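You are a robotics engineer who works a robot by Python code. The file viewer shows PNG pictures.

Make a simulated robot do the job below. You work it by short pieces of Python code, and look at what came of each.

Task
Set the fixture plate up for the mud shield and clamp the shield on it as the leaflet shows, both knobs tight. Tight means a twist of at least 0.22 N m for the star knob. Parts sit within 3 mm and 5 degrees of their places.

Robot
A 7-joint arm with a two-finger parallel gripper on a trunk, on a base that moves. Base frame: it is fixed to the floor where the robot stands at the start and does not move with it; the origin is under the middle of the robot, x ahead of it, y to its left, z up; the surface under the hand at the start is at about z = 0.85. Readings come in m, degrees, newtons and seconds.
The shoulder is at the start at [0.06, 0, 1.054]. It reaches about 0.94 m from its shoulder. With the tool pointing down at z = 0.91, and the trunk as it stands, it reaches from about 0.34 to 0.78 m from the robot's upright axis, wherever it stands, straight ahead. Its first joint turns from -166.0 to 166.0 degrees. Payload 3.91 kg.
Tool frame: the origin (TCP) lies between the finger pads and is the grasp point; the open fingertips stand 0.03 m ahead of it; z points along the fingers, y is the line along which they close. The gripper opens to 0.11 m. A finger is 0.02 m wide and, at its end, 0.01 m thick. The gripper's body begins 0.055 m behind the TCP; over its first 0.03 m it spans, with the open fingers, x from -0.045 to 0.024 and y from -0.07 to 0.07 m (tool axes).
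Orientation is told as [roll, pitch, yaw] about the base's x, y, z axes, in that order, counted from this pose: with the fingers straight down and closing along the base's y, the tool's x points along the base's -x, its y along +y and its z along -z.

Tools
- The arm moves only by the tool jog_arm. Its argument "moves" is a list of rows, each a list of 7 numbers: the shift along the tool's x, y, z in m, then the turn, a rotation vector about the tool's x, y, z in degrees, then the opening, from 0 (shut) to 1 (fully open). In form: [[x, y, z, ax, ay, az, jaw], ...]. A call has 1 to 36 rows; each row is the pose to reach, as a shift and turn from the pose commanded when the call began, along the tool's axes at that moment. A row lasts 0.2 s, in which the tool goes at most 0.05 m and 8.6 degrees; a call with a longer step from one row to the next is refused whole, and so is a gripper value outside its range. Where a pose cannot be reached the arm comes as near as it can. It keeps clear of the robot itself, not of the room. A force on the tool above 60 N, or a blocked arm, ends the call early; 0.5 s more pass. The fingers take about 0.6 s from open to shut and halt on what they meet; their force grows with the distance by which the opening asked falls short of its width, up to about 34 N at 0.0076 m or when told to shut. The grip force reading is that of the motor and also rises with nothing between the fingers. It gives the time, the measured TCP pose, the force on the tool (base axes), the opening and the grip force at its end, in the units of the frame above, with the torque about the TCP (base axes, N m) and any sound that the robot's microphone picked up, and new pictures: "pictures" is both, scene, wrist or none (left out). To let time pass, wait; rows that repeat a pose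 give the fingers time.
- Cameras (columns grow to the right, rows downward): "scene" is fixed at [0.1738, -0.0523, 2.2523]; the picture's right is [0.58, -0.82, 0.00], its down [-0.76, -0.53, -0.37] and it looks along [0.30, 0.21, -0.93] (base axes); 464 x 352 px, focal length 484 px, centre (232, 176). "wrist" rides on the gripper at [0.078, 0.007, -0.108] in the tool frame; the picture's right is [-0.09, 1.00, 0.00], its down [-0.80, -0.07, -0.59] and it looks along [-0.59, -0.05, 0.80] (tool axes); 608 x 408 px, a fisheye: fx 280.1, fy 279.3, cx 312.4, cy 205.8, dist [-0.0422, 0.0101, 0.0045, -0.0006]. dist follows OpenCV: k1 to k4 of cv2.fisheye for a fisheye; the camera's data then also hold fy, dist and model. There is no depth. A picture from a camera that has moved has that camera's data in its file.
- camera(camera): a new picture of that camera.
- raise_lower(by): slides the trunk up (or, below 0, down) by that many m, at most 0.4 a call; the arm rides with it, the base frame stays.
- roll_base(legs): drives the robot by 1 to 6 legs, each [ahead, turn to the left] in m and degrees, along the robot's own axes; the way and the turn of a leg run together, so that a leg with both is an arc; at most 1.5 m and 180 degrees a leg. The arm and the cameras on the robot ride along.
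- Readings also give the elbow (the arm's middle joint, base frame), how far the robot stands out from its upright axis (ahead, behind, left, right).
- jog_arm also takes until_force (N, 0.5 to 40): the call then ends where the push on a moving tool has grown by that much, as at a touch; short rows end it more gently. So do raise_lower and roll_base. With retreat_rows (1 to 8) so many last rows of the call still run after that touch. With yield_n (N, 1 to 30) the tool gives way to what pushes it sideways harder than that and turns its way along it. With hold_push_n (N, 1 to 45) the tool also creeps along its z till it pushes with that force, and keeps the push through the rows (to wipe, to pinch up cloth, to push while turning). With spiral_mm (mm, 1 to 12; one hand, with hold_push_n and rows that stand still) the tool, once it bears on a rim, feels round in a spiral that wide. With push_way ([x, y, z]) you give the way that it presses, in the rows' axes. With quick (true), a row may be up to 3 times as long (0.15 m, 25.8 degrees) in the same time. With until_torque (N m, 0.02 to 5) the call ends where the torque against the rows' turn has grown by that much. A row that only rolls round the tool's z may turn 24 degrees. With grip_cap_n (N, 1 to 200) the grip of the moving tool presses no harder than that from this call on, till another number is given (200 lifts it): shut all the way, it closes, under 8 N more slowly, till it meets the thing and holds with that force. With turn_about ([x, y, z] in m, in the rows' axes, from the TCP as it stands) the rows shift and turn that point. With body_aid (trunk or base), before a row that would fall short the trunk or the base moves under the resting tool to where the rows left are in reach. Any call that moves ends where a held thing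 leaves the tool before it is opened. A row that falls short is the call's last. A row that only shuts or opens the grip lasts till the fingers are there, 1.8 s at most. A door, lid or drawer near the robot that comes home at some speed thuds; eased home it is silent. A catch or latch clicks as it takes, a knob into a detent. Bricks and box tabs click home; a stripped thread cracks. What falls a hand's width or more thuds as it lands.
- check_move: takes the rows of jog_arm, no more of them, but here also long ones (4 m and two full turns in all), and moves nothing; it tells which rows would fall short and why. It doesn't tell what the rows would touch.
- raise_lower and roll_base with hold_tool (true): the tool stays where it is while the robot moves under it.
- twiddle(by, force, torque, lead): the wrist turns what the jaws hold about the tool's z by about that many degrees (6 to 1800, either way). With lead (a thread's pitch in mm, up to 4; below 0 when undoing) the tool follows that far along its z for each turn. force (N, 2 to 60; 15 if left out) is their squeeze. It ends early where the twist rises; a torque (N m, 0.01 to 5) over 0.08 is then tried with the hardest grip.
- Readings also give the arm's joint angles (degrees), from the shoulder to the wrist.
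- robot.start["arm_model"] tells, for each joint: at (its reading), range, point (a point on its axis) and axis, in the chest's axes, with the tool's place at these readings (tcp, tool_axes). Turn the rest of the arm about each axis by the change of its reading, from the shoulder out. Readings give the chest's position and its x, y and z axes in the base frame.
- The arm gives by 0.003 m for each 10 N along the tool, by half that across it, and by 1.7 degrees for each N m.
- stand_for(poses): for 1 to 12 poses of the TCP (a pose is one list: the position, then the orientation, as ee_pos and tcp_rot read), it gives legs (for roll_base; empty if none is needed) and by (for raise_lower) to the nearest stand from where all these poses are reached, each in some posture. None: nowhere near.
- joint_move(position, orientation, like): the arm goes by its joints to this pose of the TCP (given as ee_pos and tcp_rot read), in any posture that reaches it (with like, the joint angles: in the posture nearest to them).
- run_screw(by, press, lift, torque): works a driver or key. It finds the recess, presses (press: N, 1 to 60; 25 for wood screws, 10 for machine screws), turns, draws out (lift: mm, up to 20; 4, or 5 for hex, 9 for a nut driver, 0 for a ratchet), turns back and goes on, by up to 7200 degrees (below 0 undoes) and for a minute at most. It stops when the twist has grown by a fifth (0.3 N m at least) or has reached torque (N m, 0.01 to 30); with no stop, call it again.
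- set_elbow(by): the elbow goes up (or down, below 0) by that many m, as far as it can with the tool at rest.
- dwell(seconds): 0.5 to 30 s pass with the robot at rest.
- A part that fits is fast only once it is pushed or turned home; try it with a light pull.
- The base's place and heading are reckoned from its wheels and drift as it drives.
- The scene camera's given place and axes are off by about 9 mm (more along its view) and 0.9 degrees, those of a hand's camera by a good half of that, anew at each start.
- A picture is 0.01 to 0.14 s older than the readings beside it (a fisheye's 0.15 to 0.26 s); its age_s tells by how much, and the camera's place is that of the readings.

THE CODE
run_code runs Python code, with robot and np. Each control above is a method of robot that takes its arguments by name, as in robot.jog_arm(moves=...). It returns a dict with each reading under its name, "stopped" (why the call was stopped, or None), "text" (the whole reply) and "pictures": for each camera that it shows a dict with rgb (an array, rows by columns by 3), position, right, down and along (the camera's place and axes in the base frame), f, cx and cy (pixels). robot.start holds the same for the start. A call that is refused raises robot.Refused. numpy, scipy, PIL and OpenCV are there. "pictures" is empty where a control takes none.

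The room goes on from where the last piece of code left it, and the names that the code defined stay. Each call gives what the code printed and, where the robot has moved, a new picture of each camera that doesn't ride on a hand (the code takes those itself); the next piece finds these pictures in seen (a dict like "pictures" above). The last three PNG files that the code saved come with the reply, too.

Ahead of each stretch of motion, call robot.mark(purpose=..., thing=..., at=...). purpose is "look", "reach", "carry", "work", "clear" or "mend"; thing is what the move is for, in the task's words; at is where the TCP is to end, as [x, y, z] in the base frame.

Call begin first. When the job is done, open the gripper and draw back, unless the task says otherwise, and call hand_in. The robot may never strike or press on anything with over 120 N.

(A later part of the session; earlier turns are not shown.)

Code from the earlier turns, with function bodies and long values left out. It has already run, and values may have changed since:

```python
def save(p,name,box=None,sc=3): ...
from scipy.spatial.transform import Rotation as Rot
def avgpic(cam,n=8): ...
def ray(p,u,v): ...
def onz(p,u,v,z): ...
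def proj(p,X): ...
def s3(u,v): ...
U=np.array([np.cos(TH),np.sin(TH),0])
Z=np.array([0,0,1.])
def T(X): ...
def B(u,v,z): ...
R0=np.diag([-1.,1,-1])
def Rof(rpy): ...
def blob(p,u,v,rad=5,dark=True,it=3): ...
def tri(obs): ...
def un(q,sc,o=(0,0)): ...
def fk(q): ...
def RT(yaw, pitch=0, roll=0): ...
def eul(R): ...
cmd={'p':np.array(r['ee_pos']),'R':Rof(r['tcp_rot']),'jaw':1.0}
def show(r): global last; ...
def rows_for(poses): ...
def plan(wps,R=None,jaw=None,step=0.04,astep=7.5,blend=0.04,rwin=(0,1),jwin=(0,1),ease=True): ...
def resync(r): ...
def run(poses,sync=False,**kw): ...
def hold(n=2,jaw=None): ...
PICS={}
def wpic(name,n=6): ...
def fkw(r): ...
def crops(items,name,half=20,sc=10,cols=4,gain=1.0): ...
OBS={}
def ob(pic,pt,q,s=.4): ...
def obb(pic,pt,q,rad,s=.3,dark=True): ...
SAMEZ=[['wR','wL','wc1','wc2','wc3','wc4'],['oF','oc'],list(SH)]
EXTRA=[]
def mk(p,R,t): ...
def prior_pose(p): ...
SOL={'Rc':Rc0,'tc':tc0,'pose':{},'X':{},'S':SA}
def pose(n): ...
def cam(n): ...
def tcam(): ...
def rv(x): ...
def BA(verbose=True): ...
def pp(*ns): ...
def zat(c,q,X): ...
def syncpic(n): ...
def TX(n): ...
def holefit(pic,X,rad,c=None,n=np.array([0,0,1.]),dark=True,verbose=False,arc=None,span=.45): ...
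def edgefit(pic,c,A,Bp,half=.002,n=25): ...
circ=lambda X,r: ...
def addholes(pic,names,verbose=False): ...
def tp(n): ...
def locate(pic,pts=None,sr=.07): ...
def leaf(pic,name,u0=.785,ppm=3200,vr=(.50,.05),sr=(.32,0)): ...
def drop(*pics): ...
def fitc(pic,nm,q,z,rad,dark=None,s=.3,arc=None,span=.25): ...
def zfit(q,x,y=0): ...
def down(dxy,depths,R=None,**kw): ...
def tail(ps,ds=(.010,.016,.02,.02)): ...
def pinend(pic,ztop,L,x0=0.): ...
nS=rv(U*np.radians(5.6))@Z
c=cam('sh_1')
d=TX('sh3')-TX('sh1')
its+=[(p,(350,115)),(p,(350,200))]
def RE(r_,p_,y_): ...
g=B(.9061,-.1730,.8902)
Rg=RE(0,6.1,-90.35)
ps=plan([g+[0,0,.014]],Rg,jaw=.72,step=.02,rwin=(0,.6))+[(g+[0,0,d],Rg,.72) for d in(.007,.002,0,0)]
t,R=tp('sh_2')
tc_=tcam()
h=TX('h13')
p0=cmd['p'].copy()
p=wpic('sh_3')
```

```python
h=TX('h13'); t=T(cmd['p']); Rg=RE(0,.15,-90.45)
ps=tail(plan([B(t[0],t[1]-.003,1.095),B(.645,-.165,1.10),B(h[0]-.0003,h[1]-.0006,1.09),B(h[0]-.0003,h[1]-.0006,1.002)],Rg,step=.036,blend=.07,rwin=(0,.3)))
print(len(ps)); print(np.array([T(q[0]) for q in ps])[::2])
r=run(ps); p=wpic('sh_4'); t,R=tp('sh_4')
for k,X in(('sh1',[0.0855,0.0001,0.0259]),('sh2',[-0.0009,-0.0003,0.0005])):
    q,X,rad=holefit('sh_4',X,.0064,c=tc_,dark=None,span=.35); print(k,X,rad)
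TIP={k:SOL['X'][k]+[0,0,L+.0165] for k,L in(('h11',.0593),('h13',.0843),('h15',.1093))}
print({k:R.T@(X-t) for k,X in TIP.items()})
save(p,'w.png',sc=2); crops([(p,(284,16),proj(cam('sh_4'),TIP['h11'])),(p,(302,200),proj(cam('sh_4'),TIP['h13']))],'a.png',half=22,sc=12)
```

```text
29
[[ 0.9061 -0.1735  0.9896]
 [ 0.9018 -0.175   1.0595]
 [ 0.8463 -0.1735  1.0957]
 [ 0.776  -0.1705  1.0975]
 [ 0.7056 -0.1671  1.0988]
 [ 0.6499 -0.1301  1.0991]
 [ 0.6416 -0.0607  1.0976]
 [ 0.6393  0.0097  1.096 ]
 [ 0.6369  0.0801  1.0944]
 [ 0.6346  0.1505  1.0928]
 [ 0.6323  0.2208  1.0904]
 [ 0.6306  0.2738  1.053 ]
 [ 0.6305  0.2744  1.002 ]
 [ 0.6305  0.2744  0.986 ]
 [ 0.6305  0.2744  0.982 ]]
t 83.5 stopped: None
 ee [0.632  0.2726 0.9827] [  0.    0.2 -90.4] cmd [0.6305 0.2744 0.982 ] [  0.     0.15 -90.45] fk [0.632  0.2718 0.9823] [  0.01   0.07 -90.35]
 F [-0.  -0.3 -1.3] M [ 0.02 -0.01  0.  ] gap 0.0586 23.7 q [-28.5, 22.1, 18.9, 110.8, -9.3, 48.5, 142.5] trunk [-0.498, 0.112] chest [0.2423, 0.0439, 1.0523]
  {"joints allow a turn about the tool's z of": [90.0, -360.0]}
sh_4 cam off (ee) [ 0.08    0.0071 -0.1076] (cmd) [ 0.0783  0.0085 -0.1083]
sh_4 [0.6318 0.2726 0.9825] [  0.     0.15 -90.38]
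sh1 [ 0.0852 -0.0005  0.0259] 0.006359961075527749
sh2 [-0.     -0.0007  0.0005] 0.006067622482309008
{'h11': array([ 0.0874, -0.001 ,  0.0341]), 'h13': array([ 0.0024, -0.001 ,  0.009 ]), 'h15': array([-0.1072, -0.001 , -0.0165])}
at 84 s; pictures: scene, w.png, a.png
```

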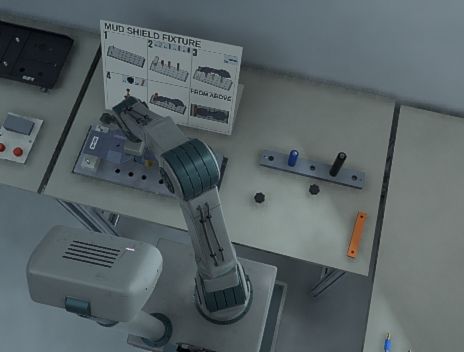

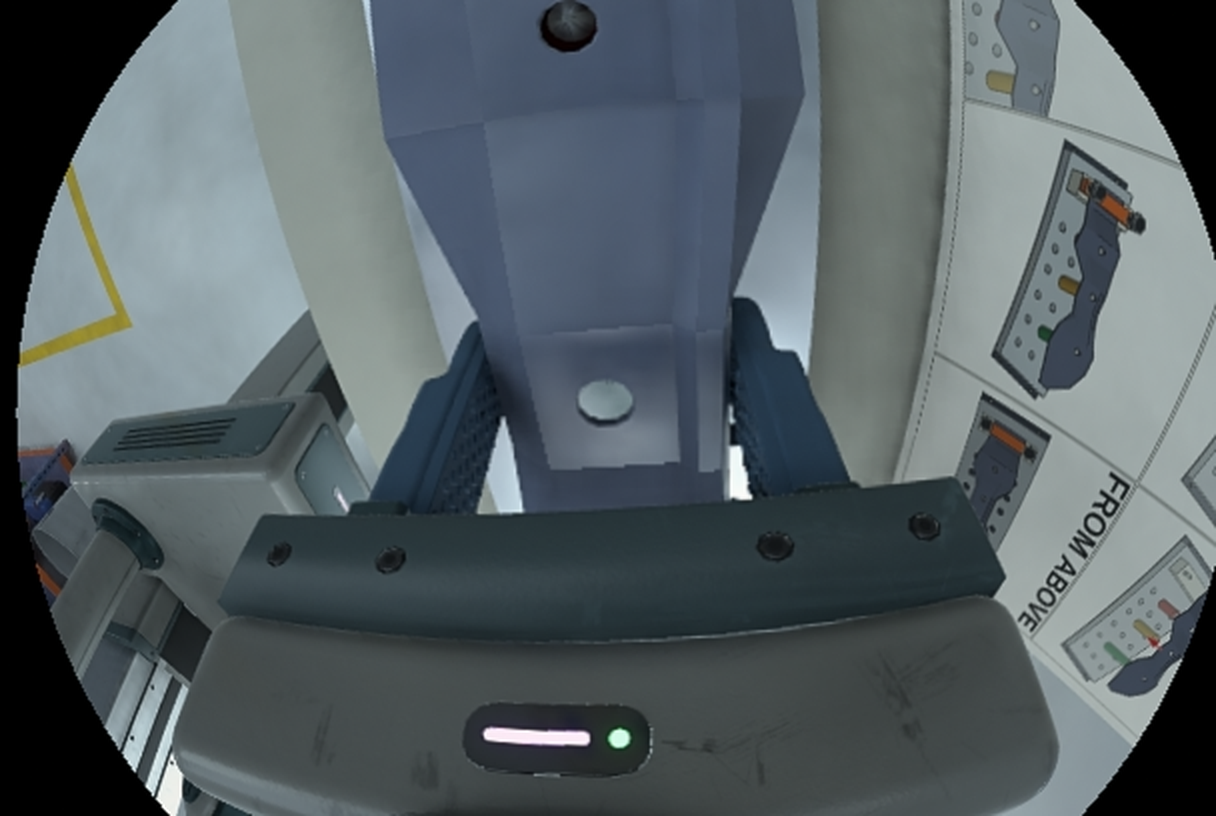

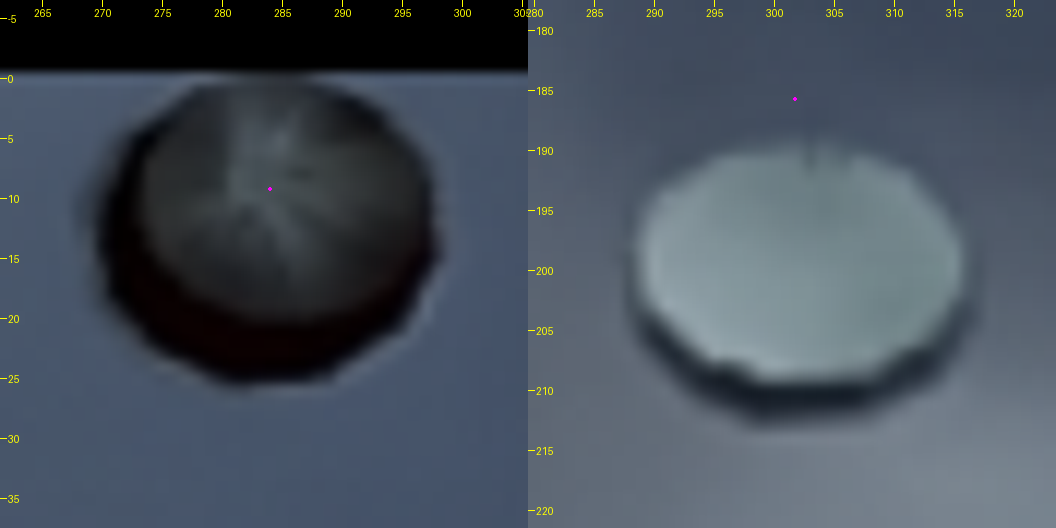

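```python
r=down((-.0003,.0015),[.002,.005,.008,.011,.014,.017,.020,.022,.024,.026,.028],until_force=5)
p=wpic('sh_5'); t,R=tp('sh_5'); print({k:R.T@(X-t) for k,X in TIP.items()})
save(p,'w.png',sc=2); crops([(p,(284,16),proj(cam('sh_5'),TIP['h11'])),(p,(302,205),proj(cam('sh_5'),TIP['h13']))],'a.png',half=25,sc=12)
```

```text
t 86.1 stopped: stopped in row 10: the force on the tool changed by as much as was asked; the commanded pose now lies on the row's line, as far along as the tool got
 ee [0.6311 0.2756 0.9607] [  0.    0.1 -90.2] cmd [0.6302 0.2759 0.9607] [  0.     0.15 -90.45] fk [0.6312 0.2752 0.9596] [ -0.05   0.03 -90.3 ]
 F [0.3 0.2 0.2] M [-0.05 -0.01 -0.03] gap 0.0586 23.9 q [-28.2, 24.7, 19.9, 111.6, -11.4, 45.6, 144.6] trunk [-0.498, 0.112] chest [0.2423, 0.0438, 1.0526]
  {"joints allow a turn about the tool's z of": [90.0, -360.0], 'stopped in row 10': "the force on the tool changed by as much as was asked; the commanded pose now lies on the row's line, as far along as the tool got"}
sh_5 cam off (ee) [ 0.0798  0.0075 -0.1076] (cmd) [ 0.0796  0.0083 -0.1076]
sh_5 [0.631  0.2757 0.9604] [ -0.02   0.07 -90.24]
{'h11': array([0.0844, 0.0001, 0.0118]), 'h13': array([-0.0007, -0.0002, -0.0132]), 'h15': array([-0.1103, -0.0005, -0.0385])}
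at 86 s; pictures: scene, w.png, a.png
```

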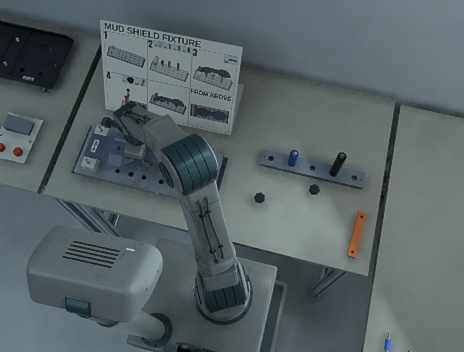

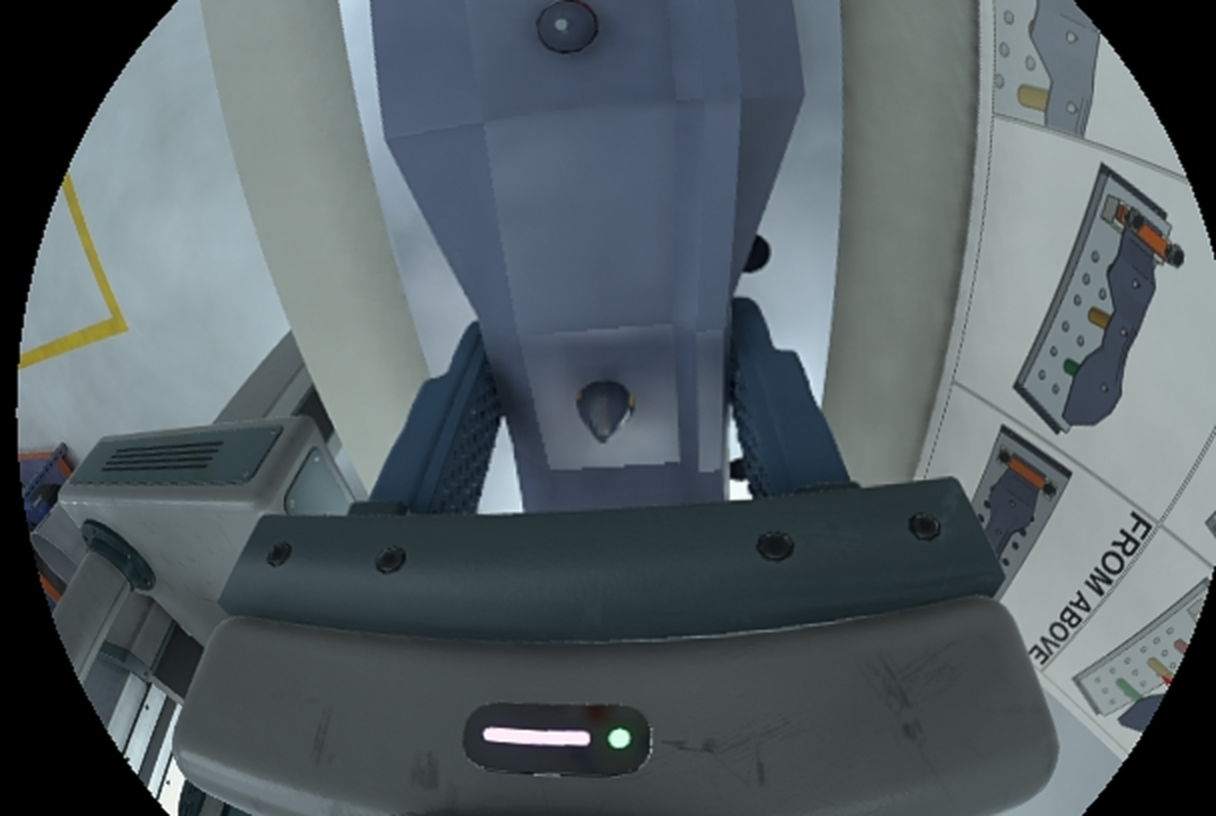

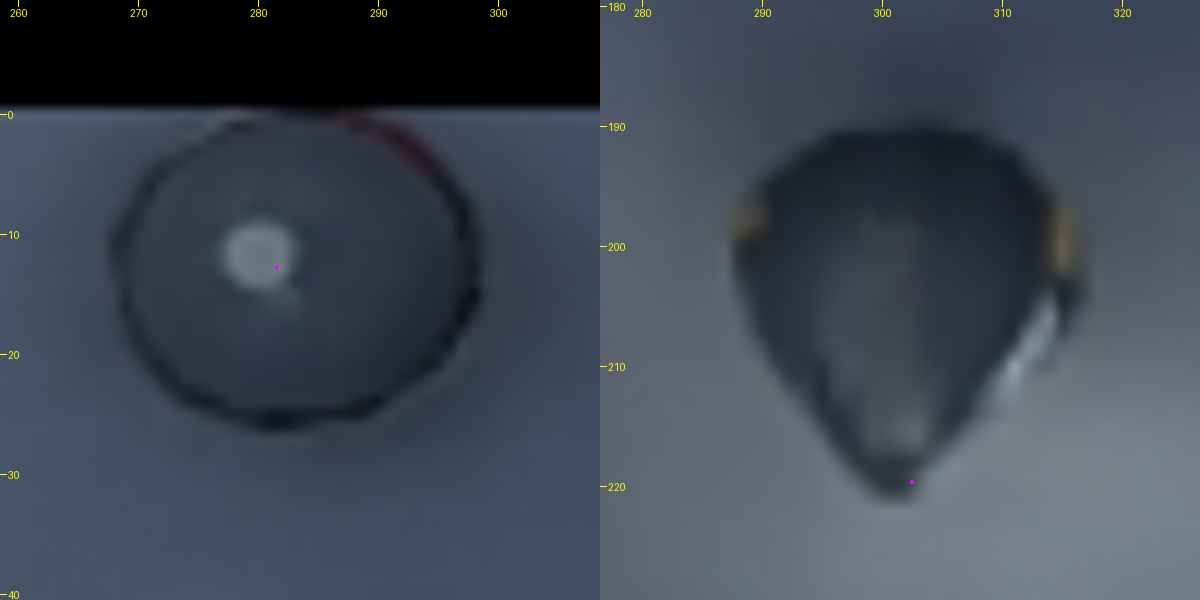

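```python
t=T(cmd['p'])
robot.mark(purpose='clear',thing='mud shield',at=list(B(t[0],t[1],1.04)))
ps=hold(1,jaw=.72); cmd['jaw']=.72
r=run(ps+[(cmd['p']+[0,0,d],cmd['R'],.72) for d in (.015,.045,.075,.09)],grip_cap_n=200); p=wpic('sh_6'); save(p,'a.png',(180,0,430,280),4)
print(proj(cam('sh_6'),list(TIP.values())))
a,b=TX('oF'),TX('oN'); c=(a+b)/2; yw=np.degrees(np.arctan2((a-b)[1],(a-b)[0])); print(c,yw)
robot.mark(purpose='reach',thing='orange clamp bar',at=list(B(c[0],c[1],.881)))
ps=tail(plan([B(t[0]-.01,t[1]-.06,1.075),B(c[0]+.02,-.05,1.07),B(c[0]-.001,c[1],1.02),B(c[0]-.001,c[1],.935)],RE(0,0,yw),jaw=.42,step=.045,blend=.05,rwin=(0.03,.85),astep=8.3))
r=run(ps); p=wpic('or1'); save(p,'w.png',sc=2)
```

```text
t 87.7 stopped: None
 ee [0.6284 0.275  1.0502] [  0.    0.1 -90.2] cmd [0.6302 0.2759 1.0507] [  0.     0.15 -90.45] fk [0.6291 0.2742 1.0507] [  0.06   0.03 -90.29]
 F [0.5 0.5 1.2] M [ 0.01 -0.01  0.  ] gap 0.0788 0.1 q [-27.0, 16.8, 21.0, 105.9, -7.0, 58.5, 141.0] trunk [-0.498, 0.112] chest [0.2422, 0.0437, 1.0526]
  {"joints allow a turn about the tool's z of": [30.0, -360.0]}
sh_6 cam off (ee) [ 0.0789  0.0073 -0.1071] (cmd) [ 0.078   0.0055 -0.1066]
[[299.5496  16.3766]
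 [310.8679 135.1188]
 [322.8661 265.727 ]]
[ 0.5664 -0.3826  0.8591] -5.0937696573267806
t 92.4 stopped: None
 ee [ 0.568  -0.3845  0.916 ] [ 0.   0.  -4.9] cmd [ 0.5654 -0.3826  0.915 ] [ 0.    0.   -5.09] fk [ 0.5667 -0.3838  0.9163] [ 0.12  0.04 -4.88]
 F [-0.6  0.6 -0.1] M [0.   0.   0.01] gap 0.0459 0.0 q [31.0, 26.7, -24.9, 119.3, 18.1, 37.7, -63.3] trunk [-0.498, 0.112] chest [0.2423, 0.0436, 1.0526]
  {"joints allow a turn about the tool's z of": [280.0, -180.0]}
or1 cam off (ee) [ 0.0782  0.0108 -0.1084] (cmd) [ 0.0754  0.0092 -0.1094]
at 92 s; pictures: scene, a.png, w.png
```

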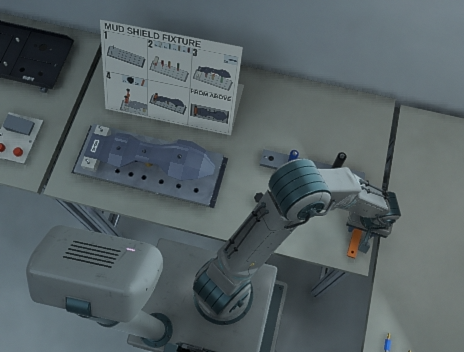

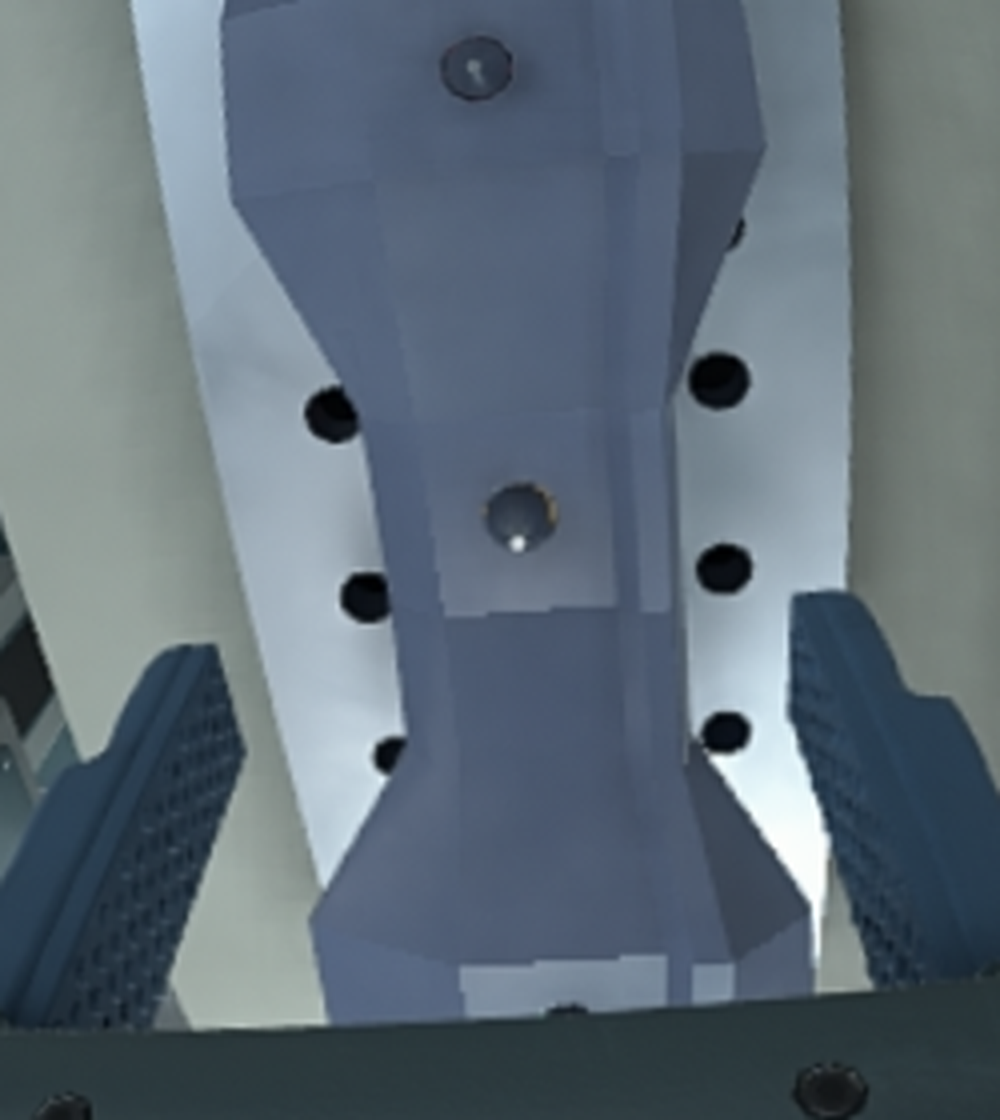

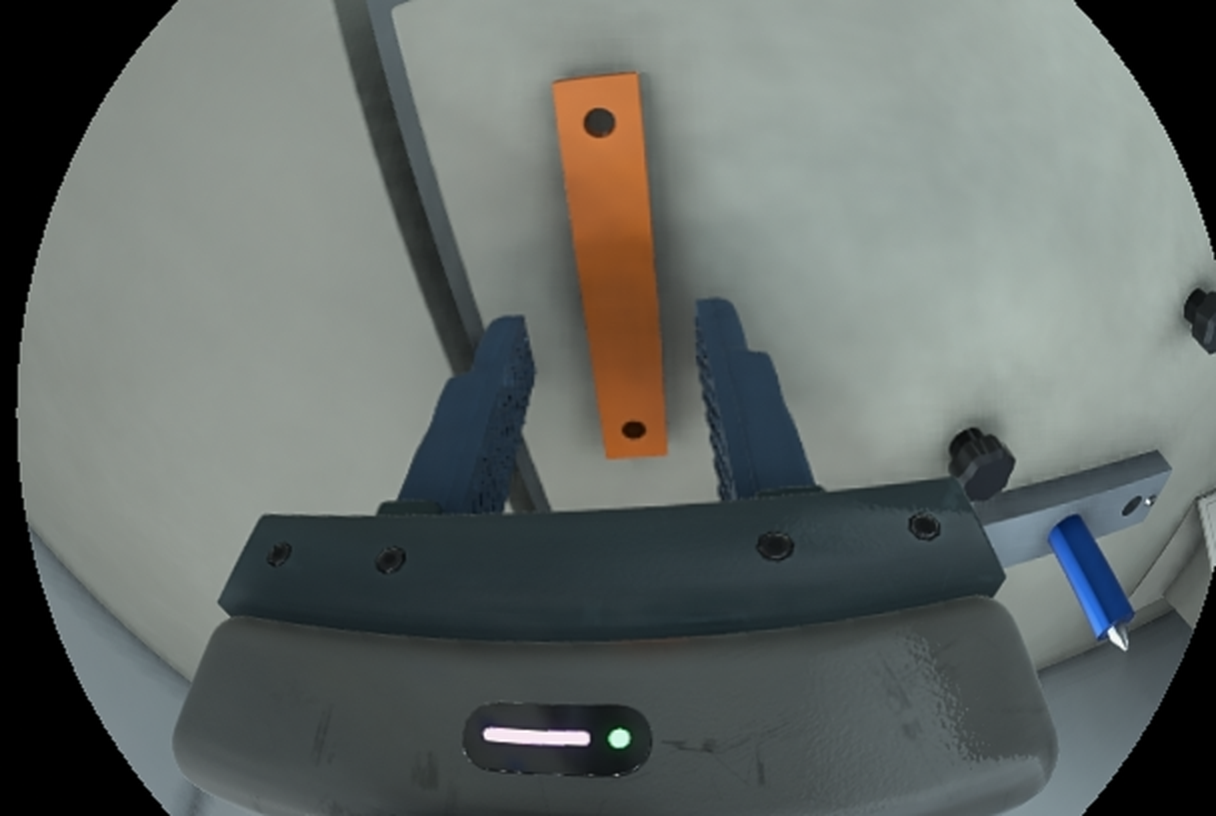

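```python
its=[]; fitc('or1','oN',un((599,122),2),.859,.0046,True,s=.25); fitc('or1','oF',un((633,429),2),.859,.0046,True); ob('or1','tblue',un((1124,648),2),1.)
EXTRA.append(lambda P:(np.linalg.norm(P['sNt']-P['sFt'])-np.linalg.norm(P['oF']-P['oN']))/.0002)
BA(False); pp('oN','oF','sNt','sFt','h11','wL'); t,R=tp('or1'); print([R.T@(SOL['X'][k]-t) for k in('oN','oF')]); tc_=tcam()
c=cam('ye1'); X=onz(c,*un((408,351),2),SOL['X']['oF'][2]); m=proj(c,[[X[0],X[1],z] for z in(X[2],X[2]-.010,X[2]-.012,X[2]-.014)]); its.append((PICS['ye1'],m[1],m))
crops(its,'a.png',half=15,sc=14,gain=1.3)
# tab fold on the shield, from the earlier picture
c=cam('gr1'); n=rv(U*np.radians(5.95))@Z; P0=B(.9447,.0202,.859)
for q in((453,41),(521,55),(526.3,12.5)):
    d=ray(c,*q); X=c['position']+d*((P0-c['position'])@n)/(d@n); print(T(rv(-U*np.radians(5.95))@(X-SOL['X']['sh1']))+TX('h11')+[0,0,.0618])
```

```text
or1 oN [ 0.5117 -0.3774  0.859 ] 4.57
or1 oF [ 0.6239 -0.3875  0.859 ] 4.43
cost 120.3 dof 379 rot deg [-1.25 -0.67  0.11] tc [ 0.0776  0.0125 -0.1056] sd mm [0.34 0.18 1.08] finger [-0.09  1.22 -0.27]
  big sh_1 {'s_C': array([0.3, 1.3])}
  big or1 {'tblue': array([0.2, 1. ])}
oN [ 0.5111 -0.3774  0.8598] [0.4 0.4 1.2]
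oF [ 0.6226 -0.3872  0.8599] [0.4 0.4 1.2]
sNt [0.5759 0.4436 0.9267] [0.3 0.3 1.2]
sFt [0.6878 0.4429 0.9267] [0.4 0.4 1.2]
h11 [0.6314 0.3601 0.873 ] [0.3 0.3 1.2]
wL [ 0.5771 -0.2076  0.878 ] [0.4 0.3 1.4]
or1 [ 0.5675 -0.384   0.916 ] [ 0.06  0.02 -4.89]
[array([0.0567, 0.0017, 0.0562]), array([-0.0552,  0.0014,  0.0561])]
[0.59   0.4222 0.9075]
[0.6692 0.4203 0.9075]
[0.6691 0.4646 0.9075]
at 92 s; pictures: a.png
```

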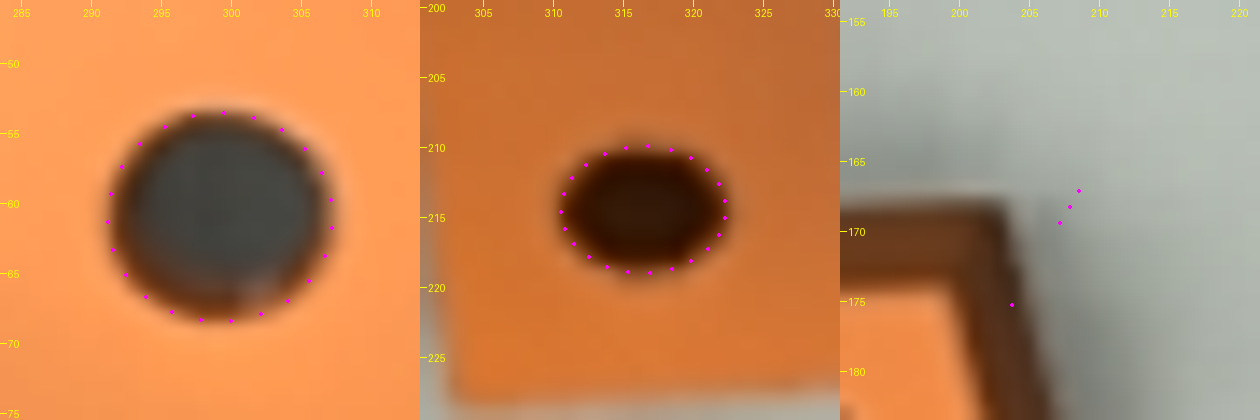

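```python
g=B(.5655,-.3818,.8808); Rg=RE(0,0,-5.15)
r=run([(g+[0,0,d],Rg,j) for d,j in((.026,.40),(.015,.37),(.006,.36),(.001,.36),(0,.36),(0,0.))]); p=wpic('or2'); t,R=tp('or2')
zt=t[2]-SOL['X']['oN'][2]; print(zt)
def barfit(n,zt):
    q,X,rad=holefit(n,[.056,0,zt],.0046,c=tc_,dark=None); print('hole',X,rad)
    for s in(-1,1):
        E=edgefit(n,tc_,[.066,s*.0125,zt],[-.06,s*.0125,zt],n=60); E=E[(E[:,0]>.014)|(E[:,0]<-.03)]; f=np.polyfit(E[:,0],E[:,1],1); print(n,s,np.degrees(f[0]).round(2),f[1].round(5),np.std(E[:,1]-np.polyval(f,E[:,0])).round(5))
    return X
barfit('or2',zt); save(p,'w.png',sc=2)
```

```text
t 94.0 stopped: None
 ee [ 0.5672 -0.3806  0.8814] [-0.3  0.  -4.9] cmd [ 0.5655 -0.3818  0.8808] [ 0.    0.   -5.15] fk [ 0.5668 -0.3817  0.8824] [-0.32 -0.09 -4.79]
 F [-1.1  0.7 -0.3] M [0.04 0.   0.  ] gap 0.0233 34.6 q [32.9, 30.3, -22.3, 120.7, 20.7, 32.3, -65.4] trunk [-0.498, 0.112] chest [0.2424, 0.0436, 1.0526]
  {"joints allow a turn about the tool's z of": [280.0, -180.0]}
or2 cam off (ee) [ 0.0787  0.0079 -0.1083] (cmd) [ 0.0772  0.0092 -0.1089]
or2 [ 0.5671 -0.381   0.8817] [-0.31 -0.04 -4.85]
0.02191257544828451
hole [0.056  0.0002 0.0219] 0.004526555746117367
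or2 -1 0.16 -0.01189 6e-05
or2 1 0.49 0.01176 0.00018
at 94 s; pictures: scene, w.png
```

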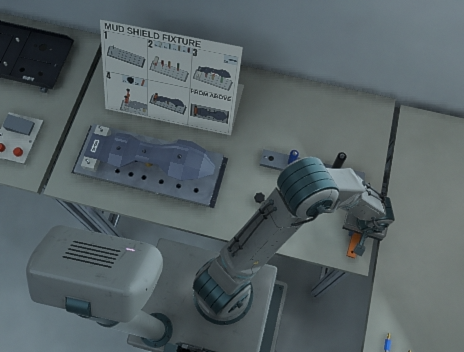

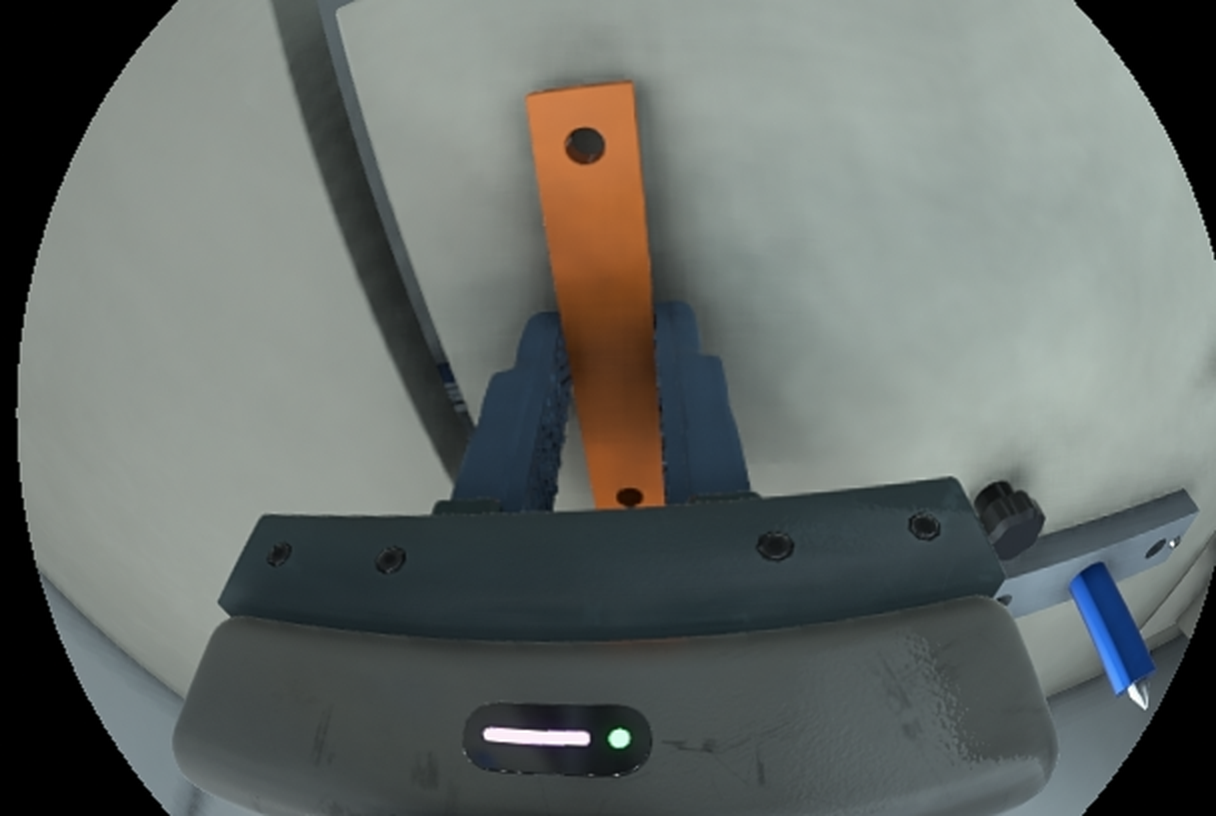

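```python
SC=(TX('sNt')+TX('sFt'))/2; t=T(cmd['p'])
robot.mark(purpose='carry',thing='orange clamp bar',at=list(B(SC[0],SC[1],.94)))
ps=tail(plan([B(t[0],t[1],.99),B(.60,-.02,1.075),B(SC[0]-.001,SC[1],1.07),B(SC[0]-.001,SC[1],.988)],RE(0,0,-.3),step=.045,blend=.055))
r=run(ps); p=wpic('or3'); t,R=tp('or3'); barfit('or3',zt); save(p,'w.png',sc=2.5)
print([R.T@(SOL['X'][k]-t) for k in('sNt','sFt')])
```

```text
t 99.8 stopped: None
 ee [0.6321 0.4442 0.9665] [-0.1  0.1 -0.2] cmd [0.6308 0.4433 0.968 ] [ 0.   0.  -0.3] fk [0.6318 0.4423 0.965 ] [-0.29  0.02 -0.26]
 F [ 0.1 -0.4 -0.8] M [-0.04 -0.01 -0.02] gap 0.0233 33.8 q [-44.2, 41.0, 18.8, 81.8, -14.3, 59.8, 66.1] trunk [-0.498, 0.112] chest [0.2423, 0.044, 1.0526]
  {"joints allow a turn about the tool's z of": [150.0, -270.0]}
or3 cam off (ee) [ 0.0779  0.0091 -0.1073] (cmd) [ 0.0767  0.0101 -0.1058]
or3 [0.6321 0.4438 0.966 ] [-0.18  0.07 -0.22]
hole [0.056  0.0001 0.0219] 0.0044412570187194675
or3 -1 0.04 -0.01191 0.00013
or3 1 0.61 0.01175 0.00012
[array([ 0.0562, -0.0003,  0.0394]), array([-0.0557, -0.0006,  0.0393])]
at 100 s; pictures: scene, w.png
```

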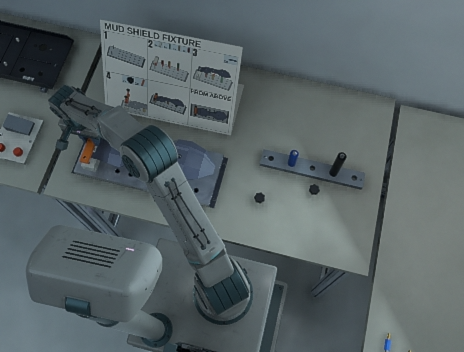

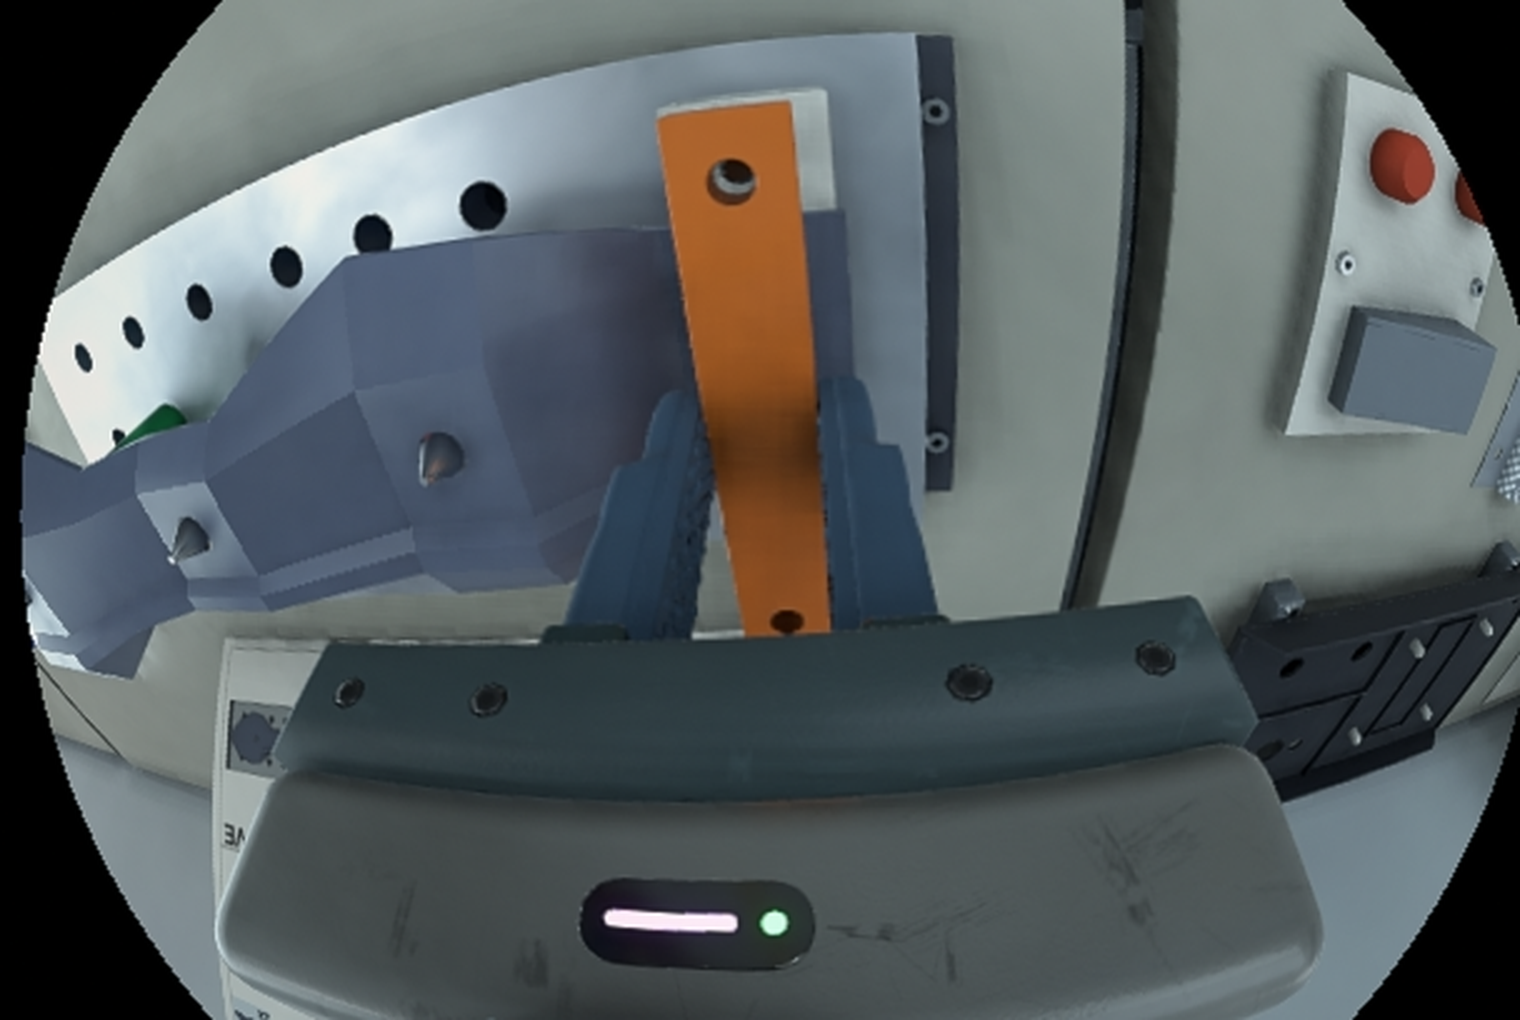

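```python
addholes('or3',['h01','h03','h04','h05','h06']); its=[]
def addscrews(pic,names=('scN','scF')):
    for nm in names:
        X=SOL['X'].get(nm,SCR[nm]); qq,Y,r_=holefit(pic,X,.0046,dark=False,span=.35); its.append((PICS[pic],qq,proj(cam(pic),circ(Y,r_))))
        if abs(r_-.0046)<.0006: ob(pic,nm,qq,.35)
        else: print('skip',pic,nm,r_)
SCR={'scN':tri([(cam('sp4'),un((930,94),2.5)),(cam('sp9'),un((785,101),2)),(cam('sp3'),un((1085,139),2.5))])[0],'scF':tri([(cam('sp4'),un((936,422),2.5)),(cam('sp3'),un((1062,419),2.5))])[0]}
SCR['scF']=onz(cam('sp4'),*un((936,422),2.5),SCR['scN'][2]); print(T(SCR['scN']),T(SCR['scF']))
addscrews('sp4');addscrews('sp5');addscrews('sp9',['scN']);addscrews('or3')
SAMEZ.append(['scN','scF'])
ob('sp3','scN',un((1084.5,139),2.5),.7);ob('sp3','scF',un((1061,419),2.5),.7)
for n,q in(('sp3',un((1384,276),2.5)),('sp4',un((1338,243),2.5)),('or3',un((1347,264),2.5)),('sp9',un((1152,254),2))):
    obb(n,'bx',q,3,.5); its.append((PICS[n],OBS[(n,'bx')][0]))
BA(False); pp('scN','scF','bx','sNt','sFt'); tc_=tcam()
t,R=locate('or3'); print([R.T@(SOL['X'][k]-t) for k in('sNt','sFt')]); Xh=barfit('or3',zt)
q,Xf,rad=holefit('or3',[-.056,0,zt],.0045,c=tc_,dark=True,span=.35); print('far',Xf,rad)
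crops(its,'b.png',half=10,sc=12,cols=6)
crops([(p,(293,71),np.r_[proj(cam('or3'),circ(SOL['X']['sNt'],.004))])],'a.png',half=18,sc=20,gain=1.5)
```

```text
[0.5718 0.4974 0.8607] [0.6893 0.4966 0.8607]
skip sp5 scF 0.003842421813483938
skip or3 scN 0.003946391715009608
cost 128.3 dof 404 rot deg [-1.25 -0.67  0.11] tc [ 0.0777  0.0125 -0.1056] sd mm [0.34 0.18 1.08] finger [-0.08  1.27 -0.26]
  big sh_1 {'s_C': array([0.3, 1.3])}
  big or1 {'tblue': array([0.2, 1. ])}
scN [0.5719 0.4978 0.8585] [0.3 0.7 2.8]
scF [0.6905 0.4969 0.8585] [1.3 1.2 2.8]
bx [0.6133 0.6662 0.8638] [0.6 3.5 3.2]
sNt [0.5758 0.4438 0.9267] [0.3 0.3 1.2]
sFt [0.6878 0.443  0.9267] [0.4 0.4 1.2]
locate or3 7 cost 1.3 shift mm [-0.02 -0.47  0.5 ] [-0.2 -0.1 -0.2]
or3 [0.6321 0.4434 0.9665] [-0.19  0.07 -0.24]
[array([0.0563, 0.0003, 0.0399]), array([-0.0557,  0.    ,  0.0398])]
hole [0.056  0.0001 0.0219] 0.0044448838358813365
or3 -1 0.04 -0.01192 0.00013
or3 1 0.62 0.01175 0.00012
far [-0.0559 -0.0002  0.0219] 0.004391230968379426
at 100 s; pictures: b.png, a.png
```

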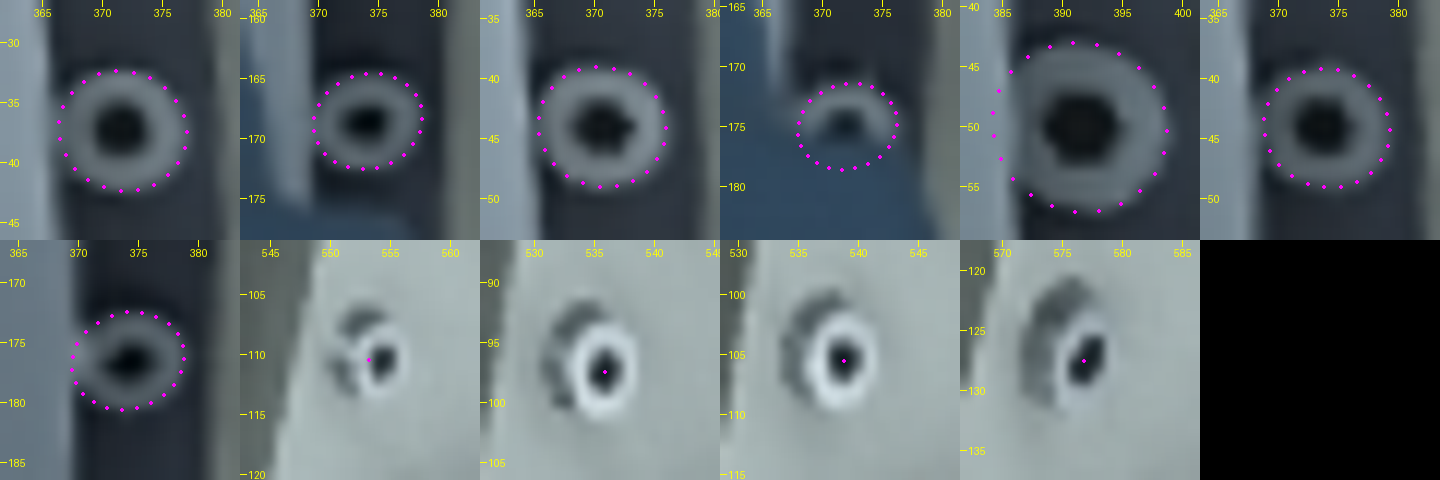

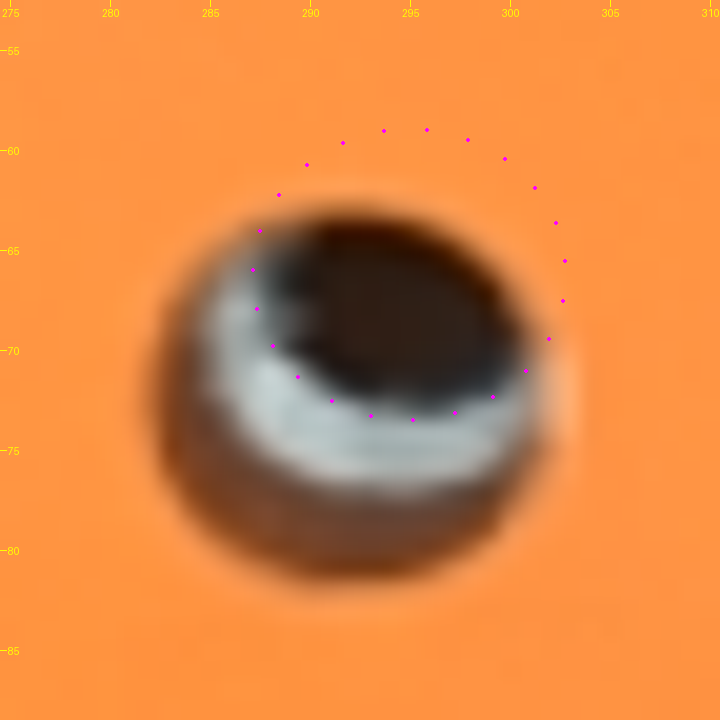

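```python
r=down((-.0001,.0002),[.002,.004,.006,.008,.011,.015,.019,.023,.026,.029,.031,.033],until_force=5)
p=wpic('or4'); addholes('or4',['h01','h03','h04','h05']); its=[]; addscrews('or4'); t,R=locate('or4'); print([R.T@(SOL['X'][k]-t) for k in('sNt','sFt')]); barfit('or4',zt)
crops([(p,(293,71),np.r_[proj(cam('or4'),circ(SOL['X']['sNt'],.004))])],'a.png',half=18,sc=20,gain=1.5); save(p,'w.png',sc=2)
```

```text
t 101.5 stopped: stopped in row 6: the force on the tool changed by as much as was asked; the commanded pose now lies on the row's line, as far along as the tool got
 ee [0.6322 0.4442 0.9602] [-0.2 -0.1 -0.3] cmd [0.6307 0.4435 0.9602] [ 0.   0.  -0.3] fk [0.6319 0.4438 0.9604] [-0.08 -0.14 -0.22]
 F [ 1.  -0.3 -1.7] M [ 0.   -0.02 -0.05] gap 0.0233 33.9 q [-44.4, 41.3, 18.6, 82.0, -14.4, 59.0, 66.2] trunk [-0.498, 0.112] chest [0.2424, 0.0442, 1.0526]
  {"joints allow a turn about the tool's z of": [150.0, -270.0], 'stopped in row 6': "the force on the tool changed by as much as was asked; the commanded pose now lies on the row's line, as far along as the tool got"}
or4 cam off (ee) [ 0.0783  0.0086 -0.1079] (cmd) [ 0.0769  0.0093 -0.1079]
locate or4 6 cost 4.1 shift mm [-1.41 -0.87  0.52] [-0.3  0.1  0.5]
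or4 [0.6308 0.4432 0.9608] [-0.17 -0.1  -0.23]
[array([0.055 , 0.0004, 0.0339]), array([-0.0569,  0.0001,  0.0342])]
hole [0.056  0.0001 0.0219] 0.004476819502924663
or4 -1 0.02 -0.01197 0.00014
or4 1 0.62 0.01177 0.00013
at 102 s; pictures: scene, a.png, w.png
```

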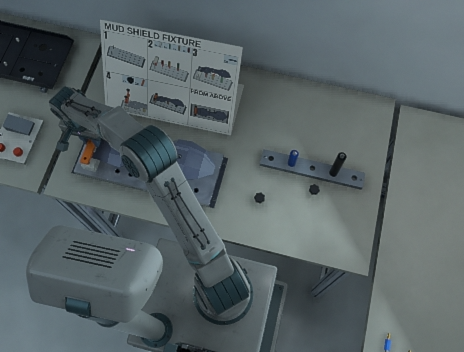

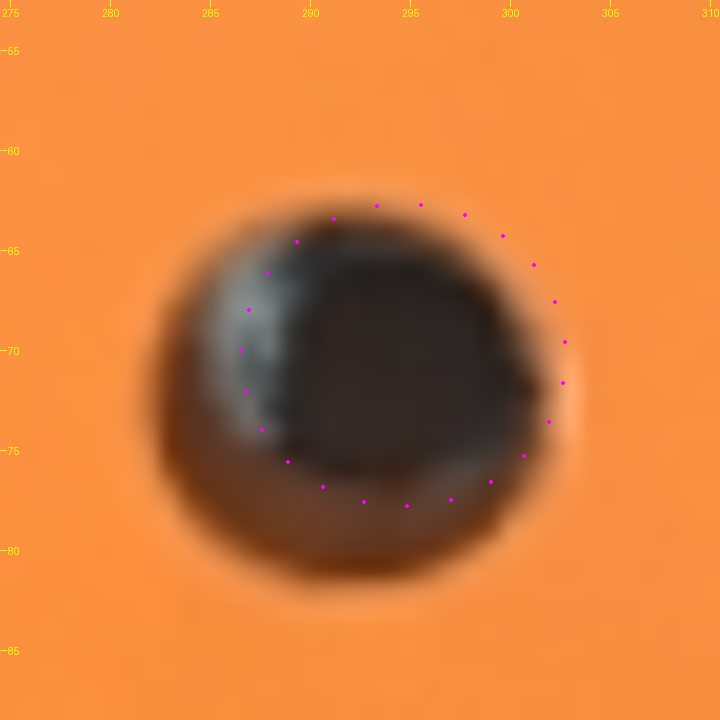

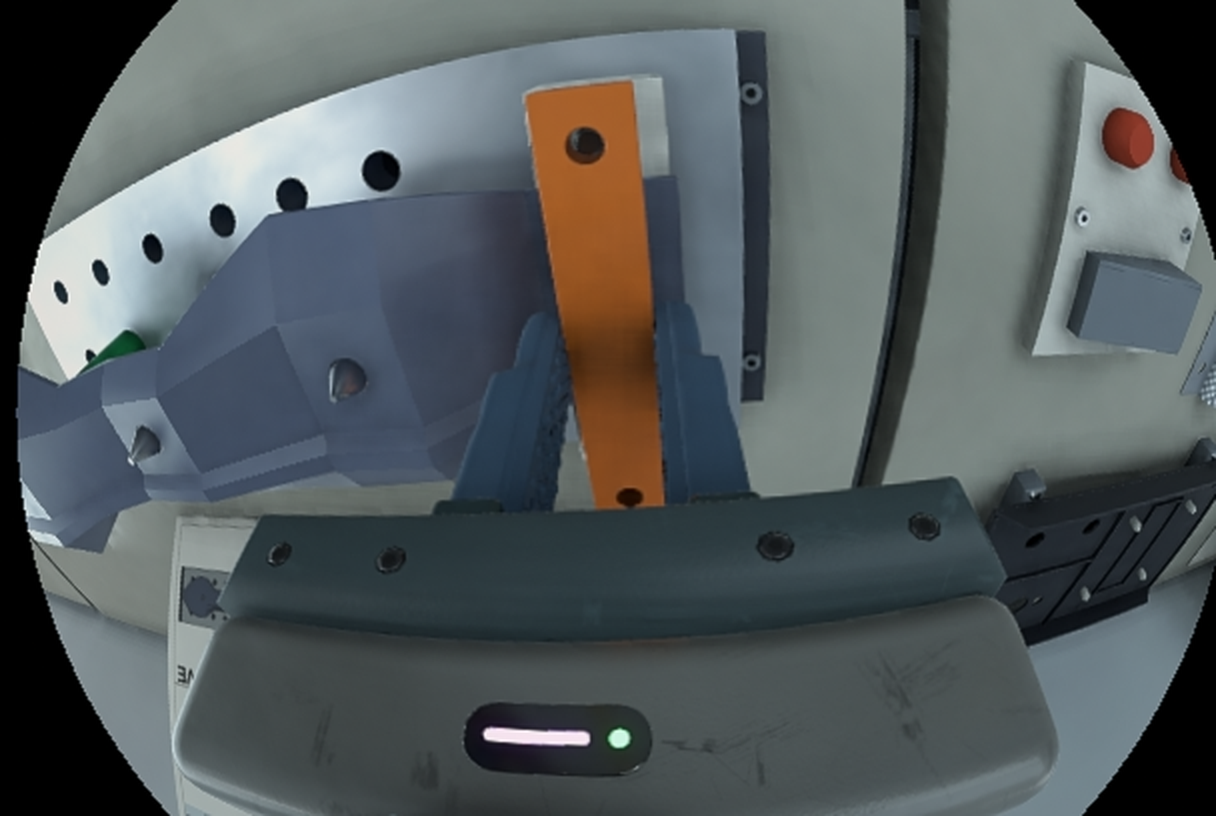

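```python
def slide(dxy,n=8,push=3,**kw):
    p0=cmd['p'].copy(); d=B(dxy[0],dxy[1],0)
    ps=[(p0+d*f,cmd['R'],cmd['jaw']) for f in [.5,.8]+[1]*(n-2)]
    r=robot.jog_arm(moves=rows_for(ps),hold_push_n=push,**kw); cmd['p']=p0+d; cmd['p'][2]=r['ee_pos'][2]; show(r); return r
r=slide((.0012,.0004))
p=wpic('or5'); addholes('or5',['h01','h03','h04','h05']); its=[]; addscrews('or5'); t,R=locate('or5'); print([R.T@(SOL['X'][k]-t) for k in('sNt','sFt')]); barfit('or5',zt)
crops([(p,(293,71),np.r_[proj(cam('or5'),circ(SOL['X']['sNt'],.004))])],'a.png',half=18,sc=20,gain=1.5)
```

```text
t 103.5 stopped: None
 ee [0.6327 0.4448 0.9527] [-0.2  0.  -0.3] cmd [0.6319 0.4439 0.9527] [ 0.   0.  -0.3] fk [0.6316 0.4436 0.9507] [-0.18  0.03 -0.25]
 F [ 0.6 -1.  -0.7] M [0.01 0.02 0.02] gap 0.0233 33.9 q [-44.5, 42.1, 18.4, 82.3, -14.5, 58.1, 66.3] trunk [-0.498, 0.112] chest [0.2423, 0.0439, 1.0526]
  {'mean force': [0.38, -0.54, -1.2], "joints allow a turn about the tool's z of": [150.0, -270.0]}
or5 cam off (ee) [ 0.0785  0.0081 -0.1059] (cmd) [ 0.0777  0.0091 -0.1059]
locate or5 6 cost 2.2 shift mm [-0.74 -0.57 -0.5 ] [-0.2 -0.   0.1]
or5 [0.6318 0.4439 0.9514] [-0.2   0.01 -0.27]
[array([ 0.056 , -0.0003,  0.0247]), array([-0.056 , -0.0005,  0.0247])]
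hole [0.0559 0.0001 0.0219] 0.004365409564431357
or5 -1 -0.06 -0.01195 0.00023
or5 1 0.6 0.01177 0.00013
at 104 s; pictures: scene, a.png
```

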